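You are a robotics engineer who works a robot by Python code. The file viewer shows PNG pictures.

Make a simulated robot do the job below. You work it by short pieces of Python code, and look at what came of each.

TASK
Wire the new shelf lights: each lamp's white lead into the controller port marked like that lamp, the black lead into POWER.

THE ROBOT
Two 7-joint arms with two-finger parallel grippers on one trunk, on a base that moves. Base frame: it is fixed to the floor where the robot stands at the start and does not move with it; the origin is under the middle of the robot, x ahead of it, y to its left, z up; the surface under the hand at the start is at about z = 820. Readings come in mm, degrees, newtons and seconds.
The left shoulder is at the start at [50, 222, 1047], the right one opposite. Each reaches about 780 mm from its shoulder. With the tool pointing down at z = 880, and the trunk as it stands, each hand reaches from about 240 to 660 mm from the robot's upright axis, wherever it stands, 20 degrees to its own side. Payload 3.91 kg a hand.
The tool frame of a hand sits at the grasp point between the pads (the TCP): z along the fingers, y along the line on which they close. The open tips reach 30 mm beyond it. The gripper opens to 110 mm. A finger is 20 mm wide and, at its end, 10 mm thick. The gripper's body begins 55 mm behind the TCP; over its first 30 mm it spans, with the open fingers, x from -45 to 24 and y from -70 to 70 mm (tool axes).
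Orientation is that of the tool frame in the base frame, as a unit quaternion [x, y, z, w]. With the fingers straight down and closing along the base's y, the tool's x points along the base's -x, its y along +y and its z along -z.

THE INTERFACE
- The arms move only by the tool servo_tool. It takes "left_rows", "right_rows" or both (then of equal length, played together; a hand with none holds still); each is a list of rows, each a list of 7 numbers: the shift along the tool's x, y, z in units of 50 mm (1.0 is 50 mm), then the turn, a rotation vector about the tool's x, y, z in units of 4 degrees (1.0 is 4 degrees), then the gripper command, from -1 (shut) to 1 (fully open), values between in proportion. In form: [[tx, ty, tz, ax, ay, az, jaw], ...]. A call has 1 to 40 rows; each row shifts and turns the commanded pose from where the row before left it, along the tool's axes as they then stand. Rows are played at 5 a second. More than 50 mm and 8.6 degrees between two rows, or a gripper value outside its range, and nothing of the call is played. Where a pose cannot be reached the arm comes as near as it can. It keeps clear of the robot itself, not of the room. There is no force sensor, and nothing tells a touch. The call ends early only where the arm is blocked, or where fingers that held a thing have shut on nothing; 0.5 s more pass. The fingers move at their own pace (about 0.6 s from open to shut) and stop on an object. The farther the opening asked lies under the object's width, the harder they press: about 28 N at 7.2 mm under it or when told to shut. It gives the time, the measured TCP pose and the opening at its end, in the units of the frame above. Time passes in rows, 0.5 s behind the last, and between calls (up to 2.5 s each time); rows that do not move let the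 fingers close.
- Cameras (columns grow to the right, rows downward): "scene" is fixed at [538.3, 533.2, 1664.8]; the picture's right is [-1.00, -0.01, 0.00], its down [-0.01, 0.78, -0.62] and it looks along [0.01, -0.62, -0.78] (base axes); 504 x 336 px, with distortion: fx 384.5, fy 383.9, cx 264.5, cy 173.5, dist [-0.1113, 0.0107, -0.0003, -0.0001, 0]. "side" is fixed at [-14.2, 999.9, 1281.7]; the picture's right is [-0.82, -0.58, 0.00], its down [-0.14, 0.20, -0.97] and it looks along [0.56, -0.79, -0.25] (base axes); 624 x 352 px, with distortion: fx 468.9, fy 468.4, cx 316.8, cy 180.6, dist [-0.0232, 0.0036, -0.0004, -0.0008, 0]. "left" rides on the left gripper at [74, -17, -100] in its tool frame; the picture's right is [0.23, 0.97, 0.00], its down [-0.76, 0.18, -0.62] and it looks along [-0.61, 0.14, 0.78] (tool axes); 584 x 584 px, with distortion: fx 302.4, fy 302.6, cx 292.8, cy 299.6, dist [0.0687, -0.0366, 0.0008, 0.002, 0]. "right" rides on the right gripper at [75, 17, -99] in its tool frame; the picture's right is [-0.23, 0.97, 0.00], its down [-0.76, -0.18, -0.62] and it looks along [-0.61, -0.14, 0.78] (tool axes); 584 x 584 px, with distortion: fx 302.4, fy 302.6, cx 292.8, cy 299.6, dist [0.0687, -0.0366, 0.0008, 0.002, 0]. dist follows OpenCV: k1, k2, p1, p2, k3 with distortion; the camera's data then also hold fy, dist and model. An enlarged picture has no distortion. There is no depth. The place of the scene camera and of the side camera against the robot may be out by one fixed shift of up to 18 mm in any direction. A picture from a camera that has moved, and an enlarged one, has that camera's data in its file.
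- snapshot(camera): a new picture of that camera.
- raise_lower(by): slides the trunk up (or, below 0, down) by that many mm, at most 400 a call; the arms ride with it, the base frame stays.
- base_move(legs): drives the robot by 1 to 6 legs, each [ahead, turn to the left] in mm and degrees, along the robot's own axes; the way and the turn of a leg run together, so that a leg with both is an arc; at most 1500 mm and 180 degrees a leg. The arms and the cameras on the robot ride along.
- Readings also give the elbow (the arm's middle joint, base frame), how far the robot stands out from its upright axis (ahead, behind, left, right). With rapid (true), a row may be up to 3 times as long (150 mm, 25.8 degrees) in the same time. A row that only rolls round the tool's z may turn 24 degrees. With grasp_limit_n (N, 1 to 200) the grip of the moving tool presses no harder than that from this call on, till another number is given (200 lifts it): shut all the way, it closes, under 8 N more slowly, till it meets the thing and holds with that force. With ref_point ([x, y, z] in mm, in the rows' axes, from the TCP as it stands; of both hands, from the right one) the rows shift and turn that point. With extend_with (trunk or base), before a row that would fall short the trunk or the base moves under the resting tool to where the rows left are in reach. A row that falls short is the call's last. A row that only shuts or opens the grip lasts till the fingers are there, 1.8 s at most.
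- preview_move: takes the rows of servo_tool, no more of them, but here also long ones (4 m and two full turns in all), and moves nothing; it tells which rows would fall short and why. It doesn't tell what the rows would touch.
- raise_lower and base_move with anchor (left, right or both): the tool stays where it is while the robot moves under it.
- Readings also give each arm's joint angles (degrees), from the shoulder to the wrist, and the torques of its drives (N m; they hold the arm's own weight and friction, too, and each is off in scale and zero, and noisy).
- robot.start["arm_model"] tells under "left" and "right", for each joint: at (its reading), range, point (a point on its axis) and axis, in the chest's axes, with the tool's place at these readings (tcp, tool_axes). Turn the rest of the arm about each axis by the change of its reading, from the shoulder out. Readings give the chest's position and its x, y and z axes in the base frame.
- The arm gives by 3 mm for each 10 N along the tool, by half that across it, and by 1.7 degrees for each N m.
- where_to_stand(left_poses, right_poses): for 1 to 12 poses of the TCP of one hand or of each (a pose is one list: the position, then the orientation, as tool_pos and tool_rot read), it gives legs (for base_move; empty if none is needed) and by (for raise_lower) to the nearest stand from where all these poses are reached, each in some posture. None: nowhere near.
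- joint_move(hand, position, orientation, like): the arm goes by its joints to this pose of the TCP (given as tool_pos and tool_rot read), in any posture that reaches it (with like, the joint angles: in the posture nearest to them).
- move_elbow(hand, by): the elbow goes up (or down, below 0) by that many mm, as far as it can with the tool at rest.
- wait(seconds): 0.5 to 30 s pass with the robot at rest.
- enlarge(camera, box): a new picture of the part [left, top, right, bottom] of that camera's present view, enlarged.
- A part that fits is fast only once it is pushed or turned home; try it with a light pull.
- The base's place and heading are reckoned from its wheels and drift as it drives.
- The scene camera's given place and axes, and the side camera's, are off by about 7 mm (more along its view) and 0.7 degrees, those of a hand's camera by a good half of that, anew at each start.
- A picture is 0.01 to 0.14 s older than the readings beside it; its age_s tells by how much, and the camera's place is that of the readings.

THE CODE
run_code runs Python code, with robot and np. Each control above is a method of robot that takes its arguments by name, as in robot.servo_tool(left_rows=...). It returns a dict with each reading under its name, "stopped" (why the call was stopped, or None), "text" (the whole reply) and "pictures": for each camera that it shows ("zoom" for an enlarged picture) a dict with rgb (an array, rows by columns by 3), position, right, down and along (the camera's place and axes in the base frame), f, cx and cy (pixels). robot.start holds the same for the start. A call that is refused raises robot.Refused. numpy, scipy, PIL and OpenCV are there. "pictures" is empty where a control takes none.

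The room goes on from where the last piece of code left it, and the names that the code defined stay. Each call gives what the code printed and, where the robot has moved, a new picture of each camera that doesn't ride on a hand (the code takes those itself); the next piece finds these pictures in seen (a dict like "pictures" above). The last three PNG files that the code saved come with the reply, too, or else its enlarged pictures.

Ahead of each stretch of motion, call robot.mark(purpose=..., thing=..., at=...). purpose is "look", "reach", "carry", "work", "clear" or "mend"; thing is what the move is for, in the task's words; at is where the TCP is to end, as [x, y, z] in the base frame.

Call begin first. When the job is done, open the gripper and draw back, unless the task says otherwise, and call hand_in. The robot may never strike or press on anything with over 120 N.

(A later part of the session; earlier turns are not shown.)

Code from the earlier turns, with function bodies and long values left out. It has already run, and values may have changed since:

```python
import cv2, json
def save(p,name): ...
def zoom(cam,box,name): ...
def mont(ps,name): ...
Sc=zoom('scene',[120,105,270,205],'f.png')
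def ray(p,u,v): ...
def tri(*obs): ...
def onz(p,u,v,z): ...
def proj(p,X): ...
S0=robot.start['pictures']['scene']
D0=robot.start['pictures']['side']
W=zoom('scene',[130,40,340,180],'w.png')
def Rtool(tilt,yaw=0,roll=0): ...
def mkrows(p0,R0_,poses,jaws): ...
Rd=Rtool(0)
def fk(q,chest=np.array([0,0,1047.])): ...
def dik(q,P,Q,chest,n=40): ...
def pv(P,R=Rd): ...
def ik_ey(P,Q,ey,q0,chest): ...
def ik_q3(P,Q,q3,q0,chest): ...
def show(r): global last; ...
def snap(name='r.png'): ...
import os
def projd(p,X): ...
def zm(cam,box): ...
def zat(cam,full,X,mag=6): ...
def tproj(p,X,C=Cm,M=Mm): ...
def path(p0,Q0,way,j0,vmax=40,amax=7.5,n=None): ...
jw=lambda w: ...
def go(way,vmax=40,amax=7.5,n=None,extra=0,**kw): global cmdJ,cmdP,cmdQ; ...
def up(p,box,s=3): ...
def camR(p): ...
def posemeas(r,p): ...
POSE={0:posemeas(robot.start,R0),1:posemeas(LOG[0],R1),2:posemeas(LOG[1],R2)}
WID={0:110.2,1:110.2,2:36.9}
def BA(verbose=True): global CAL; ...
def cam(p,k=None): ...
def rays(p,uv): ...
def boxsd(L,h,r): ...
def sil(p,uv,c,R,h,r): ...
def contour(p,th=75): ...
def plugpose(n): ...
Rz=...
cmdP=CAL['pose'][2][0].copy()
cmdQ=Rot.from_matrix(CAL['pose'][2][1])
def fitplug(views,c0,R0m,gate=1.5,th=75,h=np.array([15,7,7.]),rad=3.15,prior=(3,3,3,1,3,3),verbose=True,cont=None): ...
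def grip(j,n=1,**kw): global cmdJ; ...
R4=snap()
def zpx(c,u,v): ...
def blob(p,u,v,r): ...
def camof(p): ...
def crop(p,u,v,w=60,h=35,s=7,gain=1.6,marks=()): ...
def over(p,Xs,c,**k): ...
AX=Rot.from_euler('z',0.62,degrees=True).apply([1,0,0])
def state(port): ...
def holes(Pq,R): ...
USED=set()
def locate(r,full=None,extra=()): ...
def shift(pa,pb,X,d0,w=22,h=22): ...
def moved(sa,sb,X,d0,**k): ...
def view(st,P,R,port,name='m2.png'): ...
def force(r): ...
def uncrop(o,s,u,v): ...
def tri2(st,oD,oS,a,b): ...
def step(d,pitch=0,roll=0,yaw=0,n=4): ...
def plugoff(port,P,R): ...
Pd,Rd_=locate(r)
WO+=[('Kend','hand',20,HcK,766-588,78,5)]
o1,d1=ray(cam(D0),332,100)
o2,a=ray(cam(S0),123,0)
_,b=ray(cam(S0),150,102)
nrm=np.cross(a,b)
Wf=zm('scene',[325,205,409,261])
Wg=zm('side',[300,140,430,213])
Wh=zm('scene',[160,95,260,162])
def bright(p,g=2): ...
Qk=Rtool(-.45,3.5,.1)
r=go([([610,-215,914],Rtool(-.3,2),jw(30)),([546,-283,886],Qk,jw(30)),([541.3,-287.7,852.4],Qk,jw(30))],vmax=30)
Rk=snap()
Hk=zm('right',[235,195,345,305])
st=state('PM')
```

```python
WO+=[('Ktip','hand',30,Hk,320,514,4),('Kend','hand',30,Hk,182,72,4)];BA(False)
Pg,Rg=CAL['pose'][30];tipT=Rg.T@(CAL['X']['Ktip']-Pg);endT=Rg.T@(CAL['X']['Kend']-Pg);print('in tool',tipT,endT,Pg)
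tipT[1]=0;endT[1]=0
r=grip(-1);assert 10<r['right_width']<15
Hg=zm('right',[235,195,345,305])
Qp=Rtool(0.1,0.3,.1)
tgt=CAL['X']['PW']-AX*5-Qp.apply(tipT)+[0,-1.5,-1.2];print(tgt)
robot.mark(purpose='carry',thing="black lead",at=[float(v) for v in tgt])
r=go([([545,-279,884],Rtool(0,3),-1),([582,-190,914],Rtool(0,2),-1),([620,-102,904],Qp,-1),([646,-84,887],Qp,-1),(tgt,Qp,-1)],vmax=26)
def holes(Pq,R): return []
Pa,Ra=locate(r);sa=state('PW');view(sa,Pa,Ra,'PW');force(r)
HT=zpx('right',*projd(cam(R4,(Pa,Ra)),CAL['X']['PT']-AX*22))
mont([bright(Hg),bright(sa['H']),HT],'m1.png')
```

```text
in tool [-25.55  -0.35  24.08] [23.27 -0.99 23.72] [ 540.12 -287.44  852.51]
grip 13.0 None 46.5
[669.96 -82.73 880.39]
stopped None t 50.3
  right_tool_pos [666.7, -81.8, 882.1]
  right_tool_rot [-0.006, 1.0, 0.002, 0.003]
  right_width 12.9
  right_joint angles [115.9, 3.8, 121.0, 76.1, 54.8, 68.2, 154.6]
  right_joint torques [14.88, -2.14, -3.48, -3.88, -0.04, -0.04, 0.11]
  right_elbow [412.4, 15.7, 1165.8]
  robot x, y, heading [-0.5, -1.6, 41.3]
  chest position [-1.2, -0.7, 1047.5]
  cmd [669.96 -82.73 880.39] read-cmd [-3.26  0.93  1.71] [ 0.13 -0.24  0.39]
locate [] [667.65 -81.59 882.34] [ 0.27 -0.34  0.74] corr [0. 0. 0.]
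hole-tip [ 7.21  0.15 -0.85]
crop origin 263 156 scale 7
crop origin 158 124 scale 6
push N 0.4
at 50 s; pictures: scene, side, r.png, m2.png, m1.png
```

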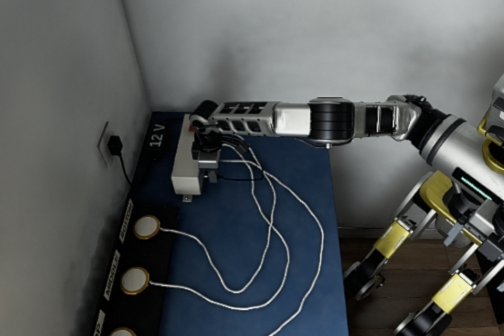

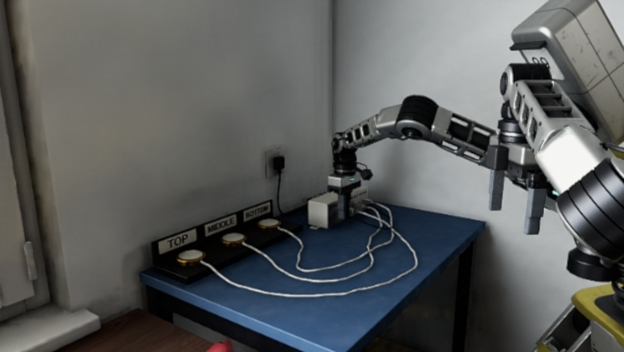

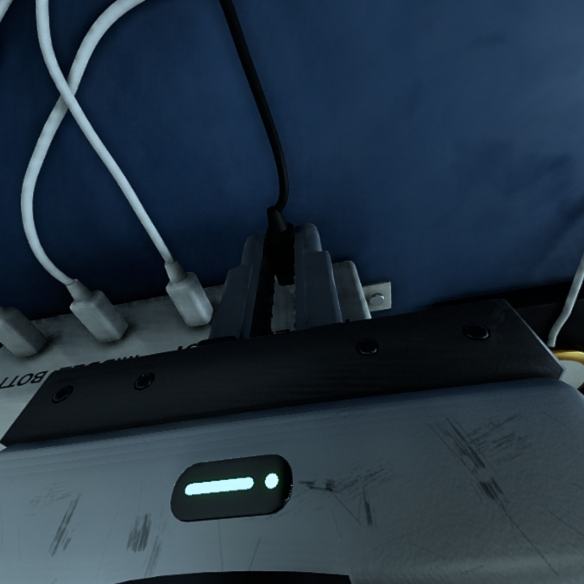

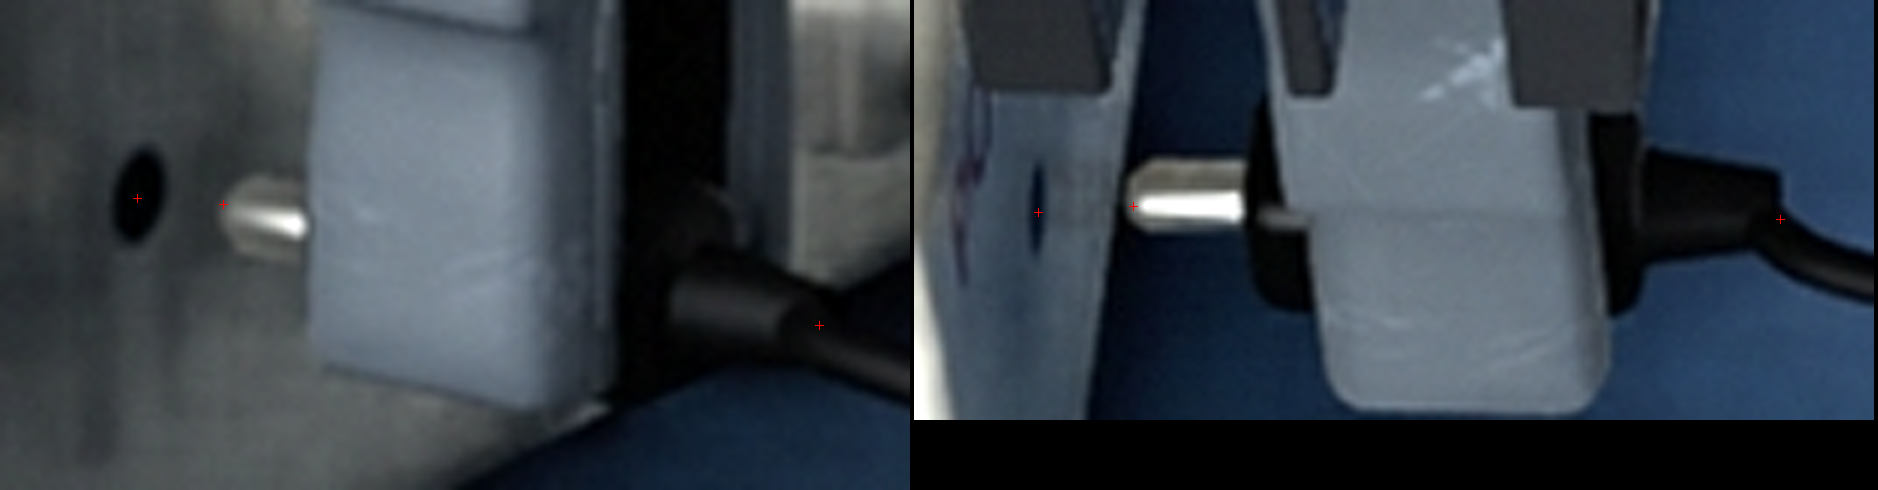

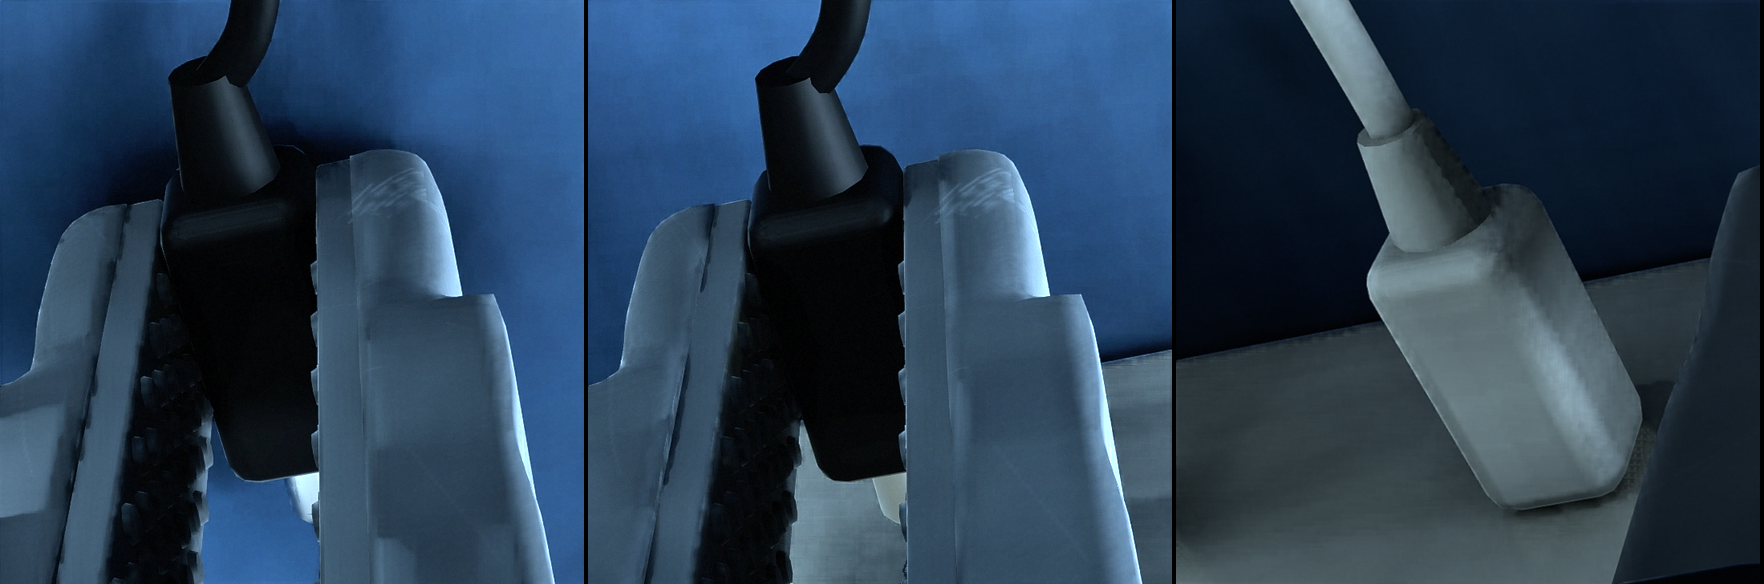

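```python
HS=zpx('right',376,298);mont([bright(HS,1.5)],'m1.png')
CAL['X']['Tend']=CAL['X']['PT']-AX*40
print(proj(cam(HS,(Pa,Ra)),CAL['X']['screw']),proj(cam(HT,(Pa,Ra)),CAL['X']['Tend']))
Pa2,Ra2=locate(r,extra=[('Tend',HT,212,127)]);print(CAL['X']['PW']-(Pa2+Ra2@tipT))
c0=CAL['X']['PT']-AX*15
def contour2(p):
    g=cv2.GaussianBlur(np.asarray(p['rgb'])[...,0].astype(np.uint8),(0,0),1.0);e=cv2.Canny(g,12,30);v,u=np.nonzero(e);return np.c_[u,v][::3].astype(float)
c,_,_=fitplug([cam(HT,(Pa,Ra))],c0,Rz(.62),gate=1.5,prior=(2,2,2,.5,.1,.1),cont=[contour2(HT)]);print(c-c0)
os.remove('r.png')
```

```text
[283.36 305.68] [193.72 125.9 ]
locate ['Tend'] [667.03 -82.79 882.72] [ 0.25 -0.34  0.73] corr [-0.62 -1.2   0.39]
[ 7.83  1.36 -1.24]
fit [-0.15  2.25  1.45 -0.15  0.02 -0.63] 0.077 [517]
[-0.15  2.25  1.45]
at 50 s; pictures: m1.png
```

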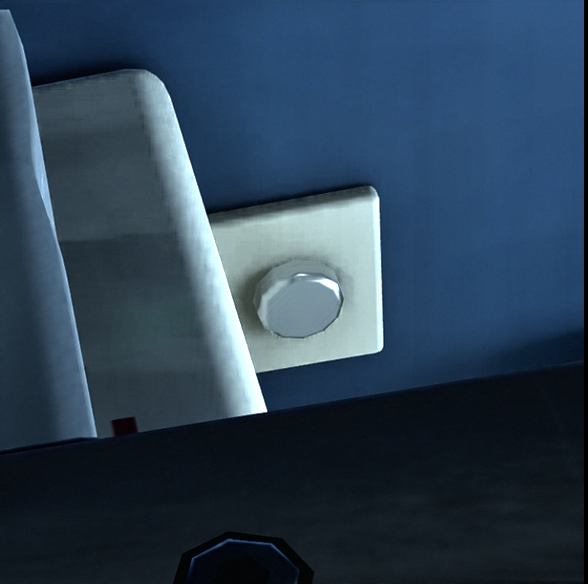

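```python
robot.mark(purpose='work',thing="black lead into POWER",at=[684,-80.9,881.6])
r=step([5.8,1.9,0.25],n=3)
Pb,Rb_=locate(r);sb=state('PW');view(sb,Pb,Rb_,'PW');force(r);print(Pb-Pa);moved(sa,sb,Pa+[-5,10,-24],np.array([5.5,1.9,.2]),w=24,h=16)
```

```text
stopped None t 51.4
  right_tool_pos [674.1, -79.0, 881.4]
  right_tool_rot [-0.006, 1.0, 0.002, 0.003]
  right_width 12.9
  right_joint angles [115.1, 4.6, 120.9, 73.9, 54.8, 69.0, 155.6]
  right_joint torques [14.24, -1.3, -3.56, -4.35, -0.16, 0.13, 0.15]
  right_elbow [415.5, 15.6, 1162.6]
  robot x, y, heading [-0.5, -1.6, 41.3]
  chest position [-1.2, -0.6, 1047.5]
  cmd [675.76 -80.83 880.64] read-cmd [-1.66  1.83  0.76] [ 0.13 -0.24  0.39]
locate [] [674.2  -79.56 880.8 ] [ 0.28 -0.29  0.68] corr [0. 0. 0.]
hole-tip [ 0.68 -1.86  0.7 ]
crop origin 250 158 scale 7
crop origin 143 129 scale 6
push N -0.6
[ 6.55  2.03 -1.54]
moved [ 5.54  2.22 -0.2 ] [0.1, 0.1] 0.99 0.99
at 51 s; pictures: scene, side, r.png, m2.png
```

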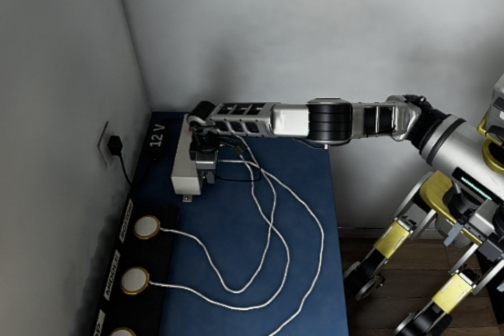

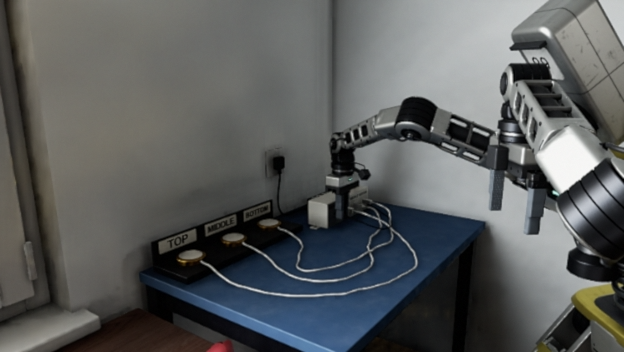

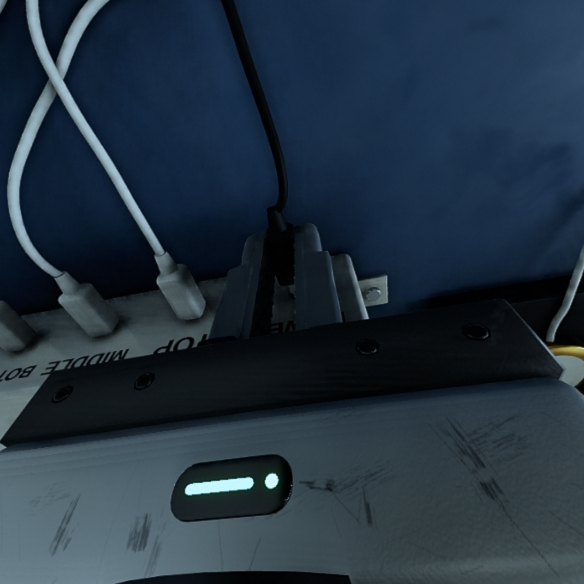

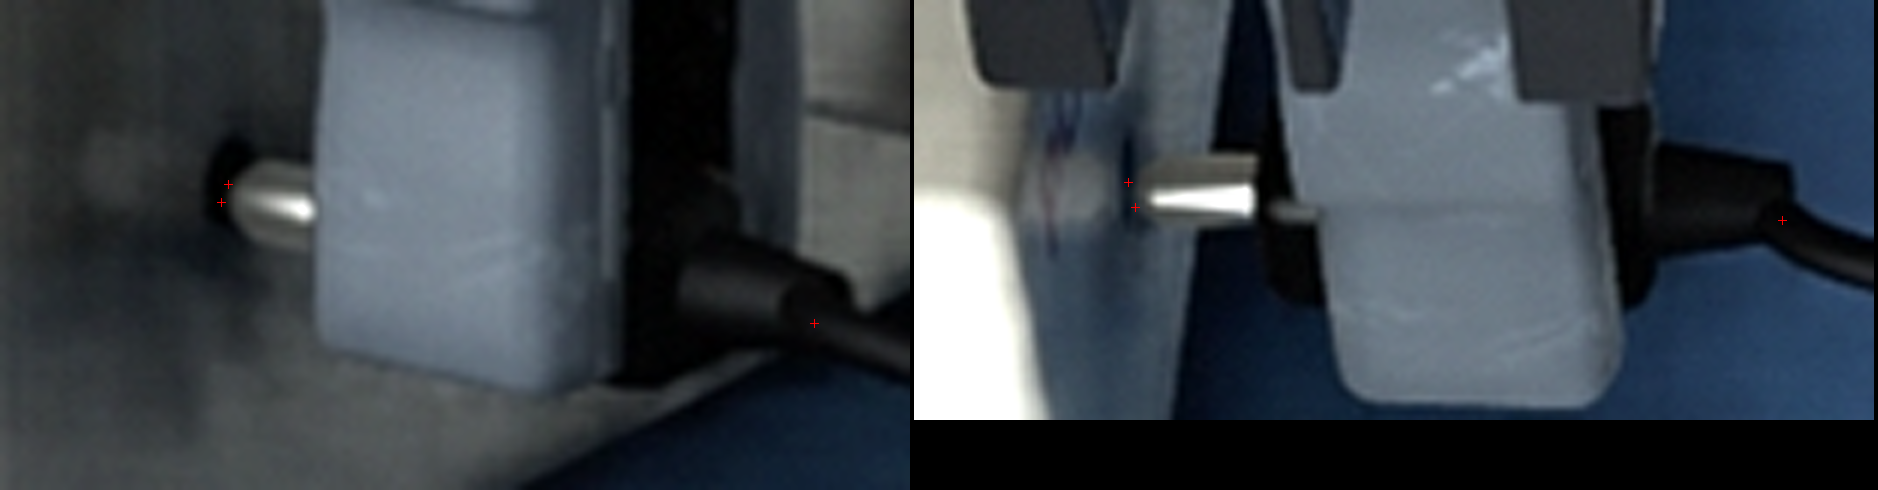

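```python
c=np.array([0,-.45,.6])
r=go([(cmdP+AX*1.2+c,cmdQ,-1),(cmdP+AX*17+c,cmdQ,-1)],n=8);F=force(r)
Pc,Rc_=locate(r);sc=state('PW');view(sc,Pc,Rc_,'PW');print(Pc-Pb);moved(sb,sc,Pb+[-5,10,-24],np.array([11,0,.5]),w=20,h=16)
mont([bright(sb['H']),bright(sc['H'])],'m1.png')
```

```text
stopped None t 53.0
  right_tool_pos [684.2, -80.4, 882.9]
  right_tool_rot [-0.006, 1.0, 0.002, -0.006]
  right_width 12.9
  right_joint angles [113.4, 7.0, 120.6, 68.3, 54.2, 71.8, 157.7]
  right_joint torques [15.74, -0.99, -4.82, -7.4, 0.76, -2.78, 0.17]
  right_elbow [425.0, 2.5, 1152.5]
  robot x, y, heading [-0.6, -1.6, 41.3]
  chest position [-1.3, -1.2, 1046.7]
  cmd [692.76 -81.1  881.24] read-cmd [-8.56  0.7   1.66] [0.13 0.79 0.39]
push N 13.7
locate [] [685.02 -80.83 882.44] [0.28 0.73 0.74] corr [0. 0. 0.]
hole-tip [-9.71 -0.62 -0.48]
crop origin 233 151 scale 7
crop origin 120 124 scale 6
[10.82 -1.26  1.64]
moved [9.46 2.15 4.83] [0.5, 0.5] 0.95 0.99
at 53 s; pictures: scene, side, r.png, m2.png, m1.png
```

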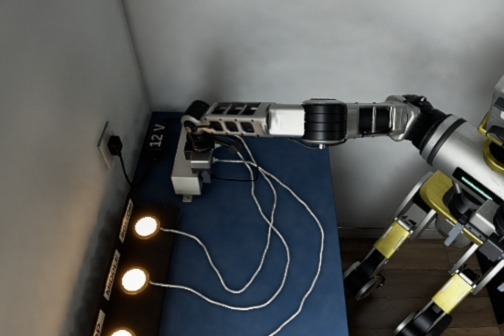

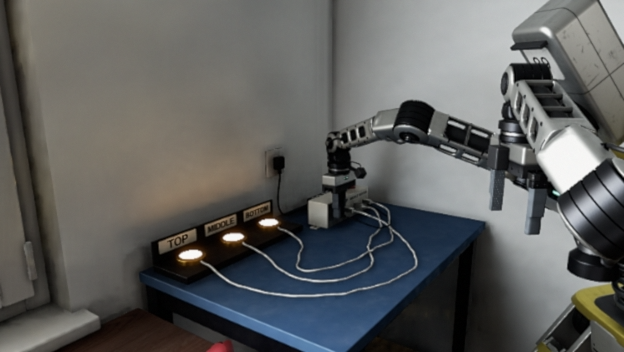

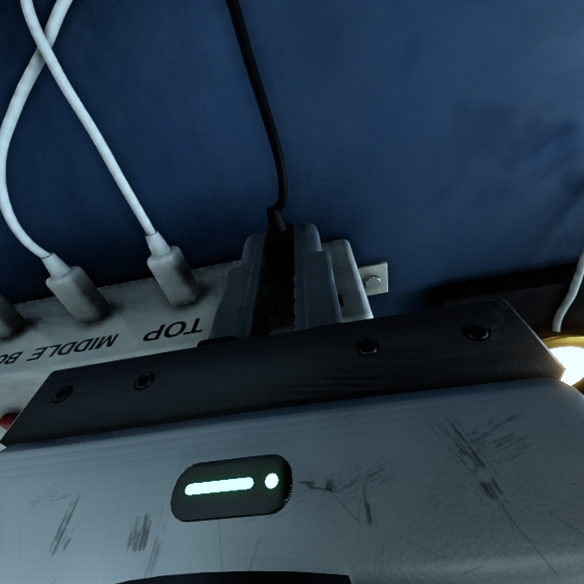

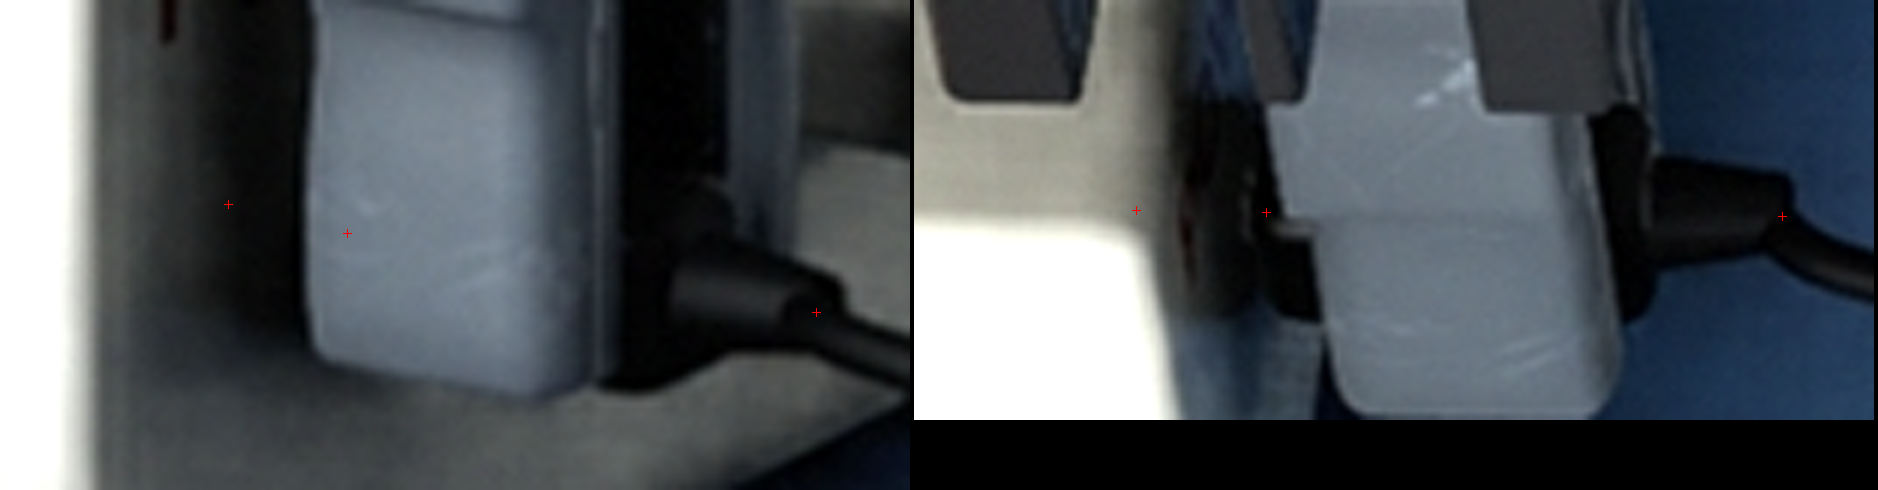

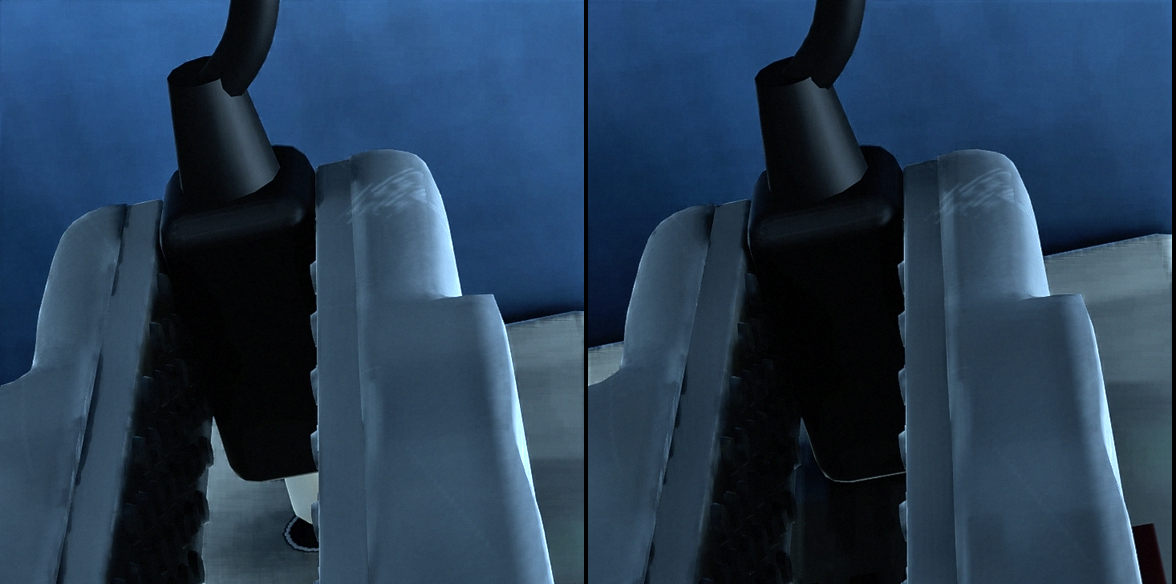

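```python
r=go([(cmdP-AX*8.3,cmdQ,-1)],n=5);F=force(r)
Pd,Rd_=locate(r);sd_=state('PW');view(sd_,Pc,Rc_,'PW');print(Pd-Pc);moved(sc,sd_,Pc+[-5,10,-24],np.zeros(3))
```

```text
stopped None t 54.3
  right_tool_pos [682.5, -81.3, 881.6]
  right_tool_rot [-0.005, 1.0, 0.002, 0.008]
  right_width 12.9
  right_joint angles [114.1, 5.7, 120.4, 71.0, 55.0, 69.6, 156.7]
  right_joint torques [14.57, -2.19, -2.74, -2.95, -0.27, 0.99, 0.07]
  right_elbow [419.2, 9.9, 1157.7]
  robot x, y, heading [-0.3, -1.6, 41.3]
  chest position [0.3, 1.1, 1045.8]
  cmd [684.46 -81.19 881.24] read-cmd [-1.96 -0.11  0.36] [ 0.13 -0.82  0.27]
push N -4.5
locate [] [683.19 -81.62 881.62] [ 0.18 -0.84  0.56] corr [0. 0. 0.]
hole-tip [-9.71 -0.62 -0.48]
crop origin 233 151 scale 7
crop origin 120 124 scale 6
[-1.83 -0.8  -0.81]
moved [-0.05 -0.06 -0.61] [0.0, 0.0] 1.0 1.0
at 54 s; pictures: scene, side, r.png, m2.png
```

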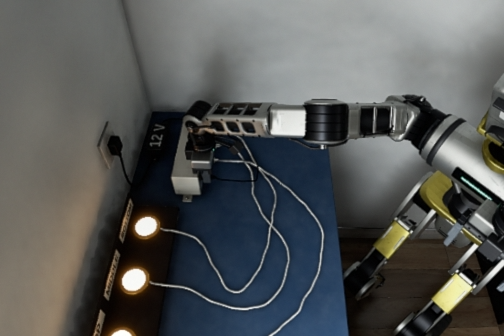

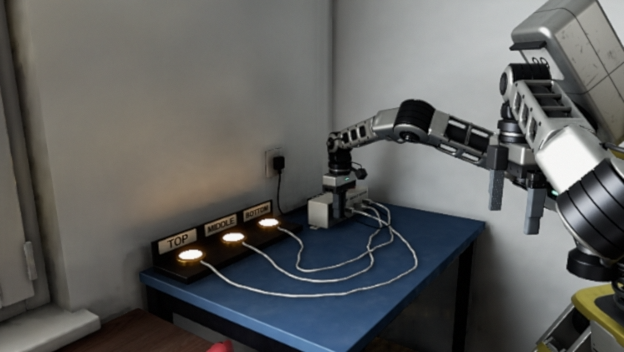

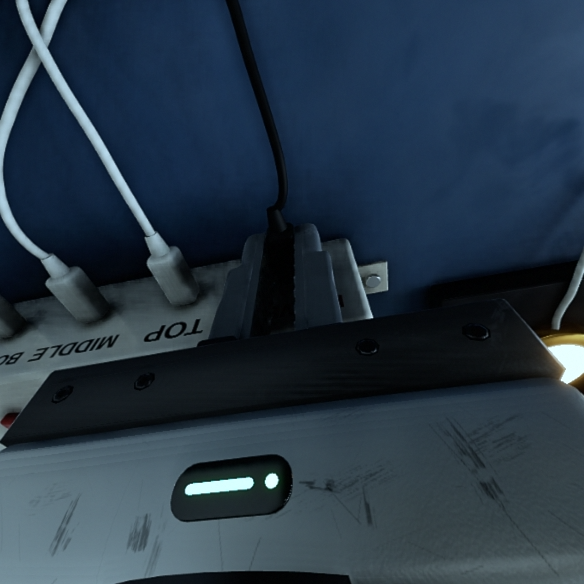

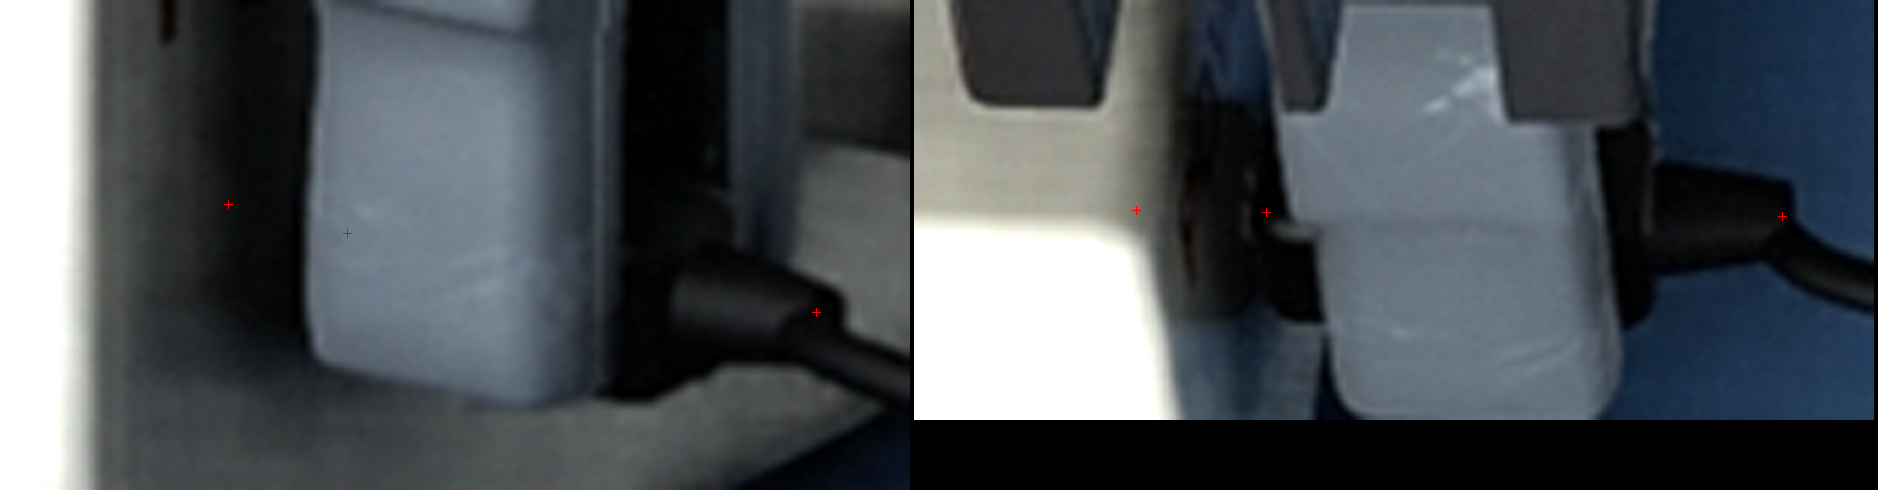

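```python
way=[([676,-81,912],cmdQ,jw(30)),([580,-120,1010],cmdQ,1)]
ps,js=path(cmdP,cmdQ,way,jw(30),30);print(robot.preview_move(right_rows=mkrows(cmdP,cmdQ,ps,js))['text'])
robot.mark(purpose='clear',thing="black lead",at=[580,-120,1010])
grip(jw(30))
r=go(way,vmax=30)
Rf=snap()
a=zm('side',[295,178,410,243]);b=zm('scene',[120,105,270,205]);c=zm('scene',[160,115,340,235])
mont([a,b,Sc],'m1.png');mont([c,zm('scene',[110,176,350,336]),zm('side',[150,170,440,334])],'m2.png')
```

```text
every row is in reach
grip 29.9 None 54.8
stopped None t 57.1
  right_tool_pos [575.7, -121.2, 1008.9]
  right_tool_rot [-0.005, 1.0, 0.0, 0.004]
  right_width 110.3
  right_joint angles [135.1, -8.1, 110.5, 96.4, 45.8, 76.5, 146.1]
  right_joint torques [11.7, -2.15, -3.4, -5.03, -0.17, 0.13, 0.1]
  right_elbow [332.5, 24.8, 1251.9]
  robot x, y, heading [-0.5, -1.6, 41.3]
  chest position [-0.1, 1.1, 1045.8]
  cmd [ 580. -120. 1010.] read-cmd [-4.3 -1.2 -1.1] [-0.1  -0.36  0.27]
at 57 s; pictures: scene, side, r.png, m1.png, m2.png
```

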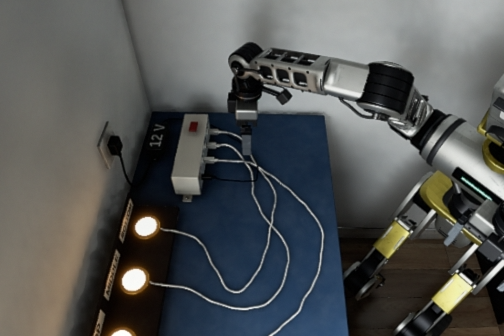

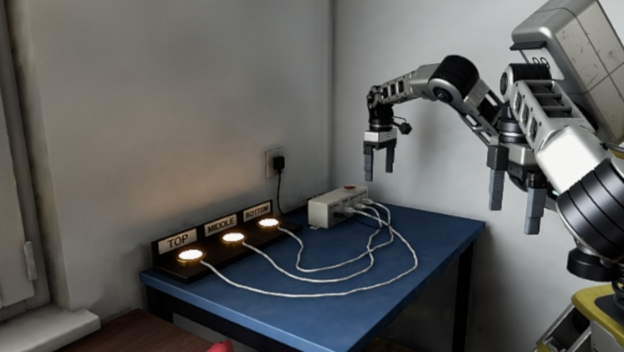

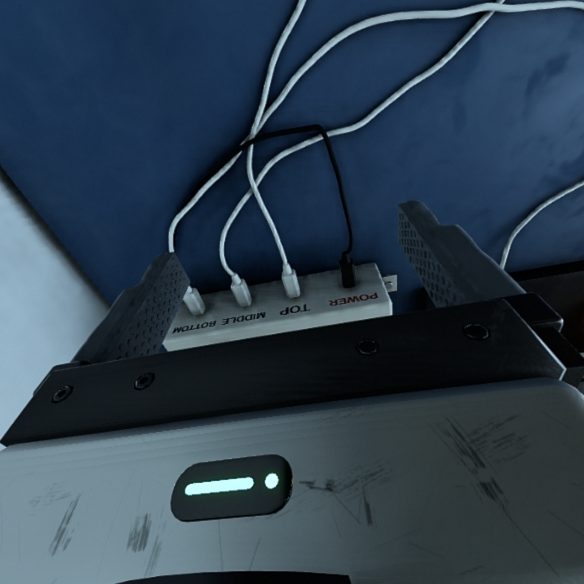

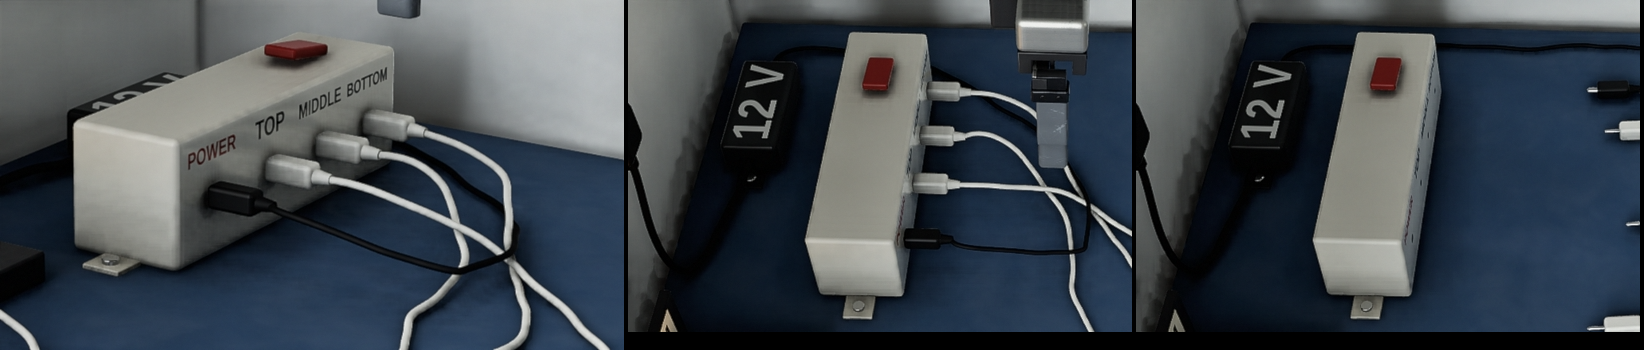

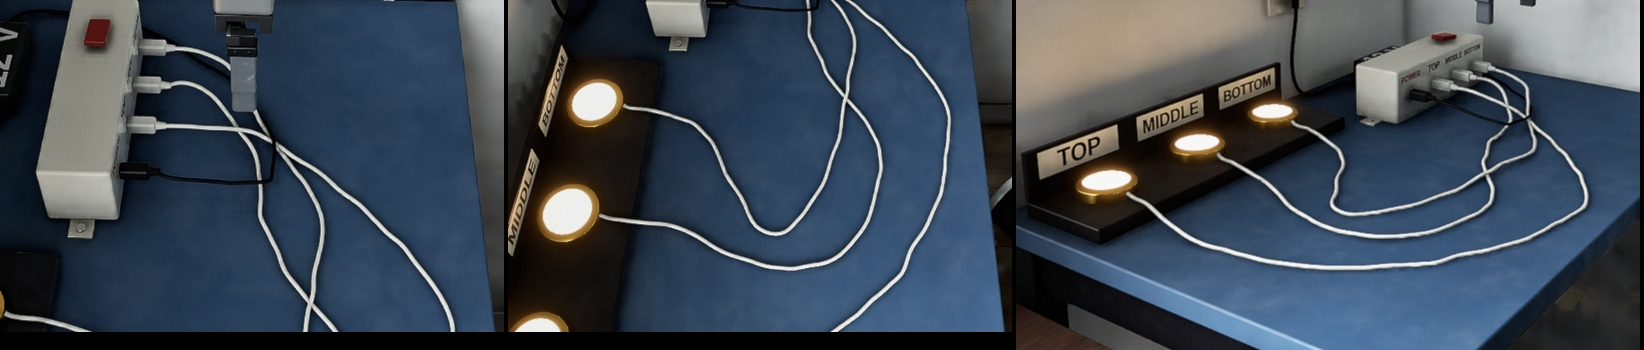

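Request:
hand_in()

```text
Handed in.
```

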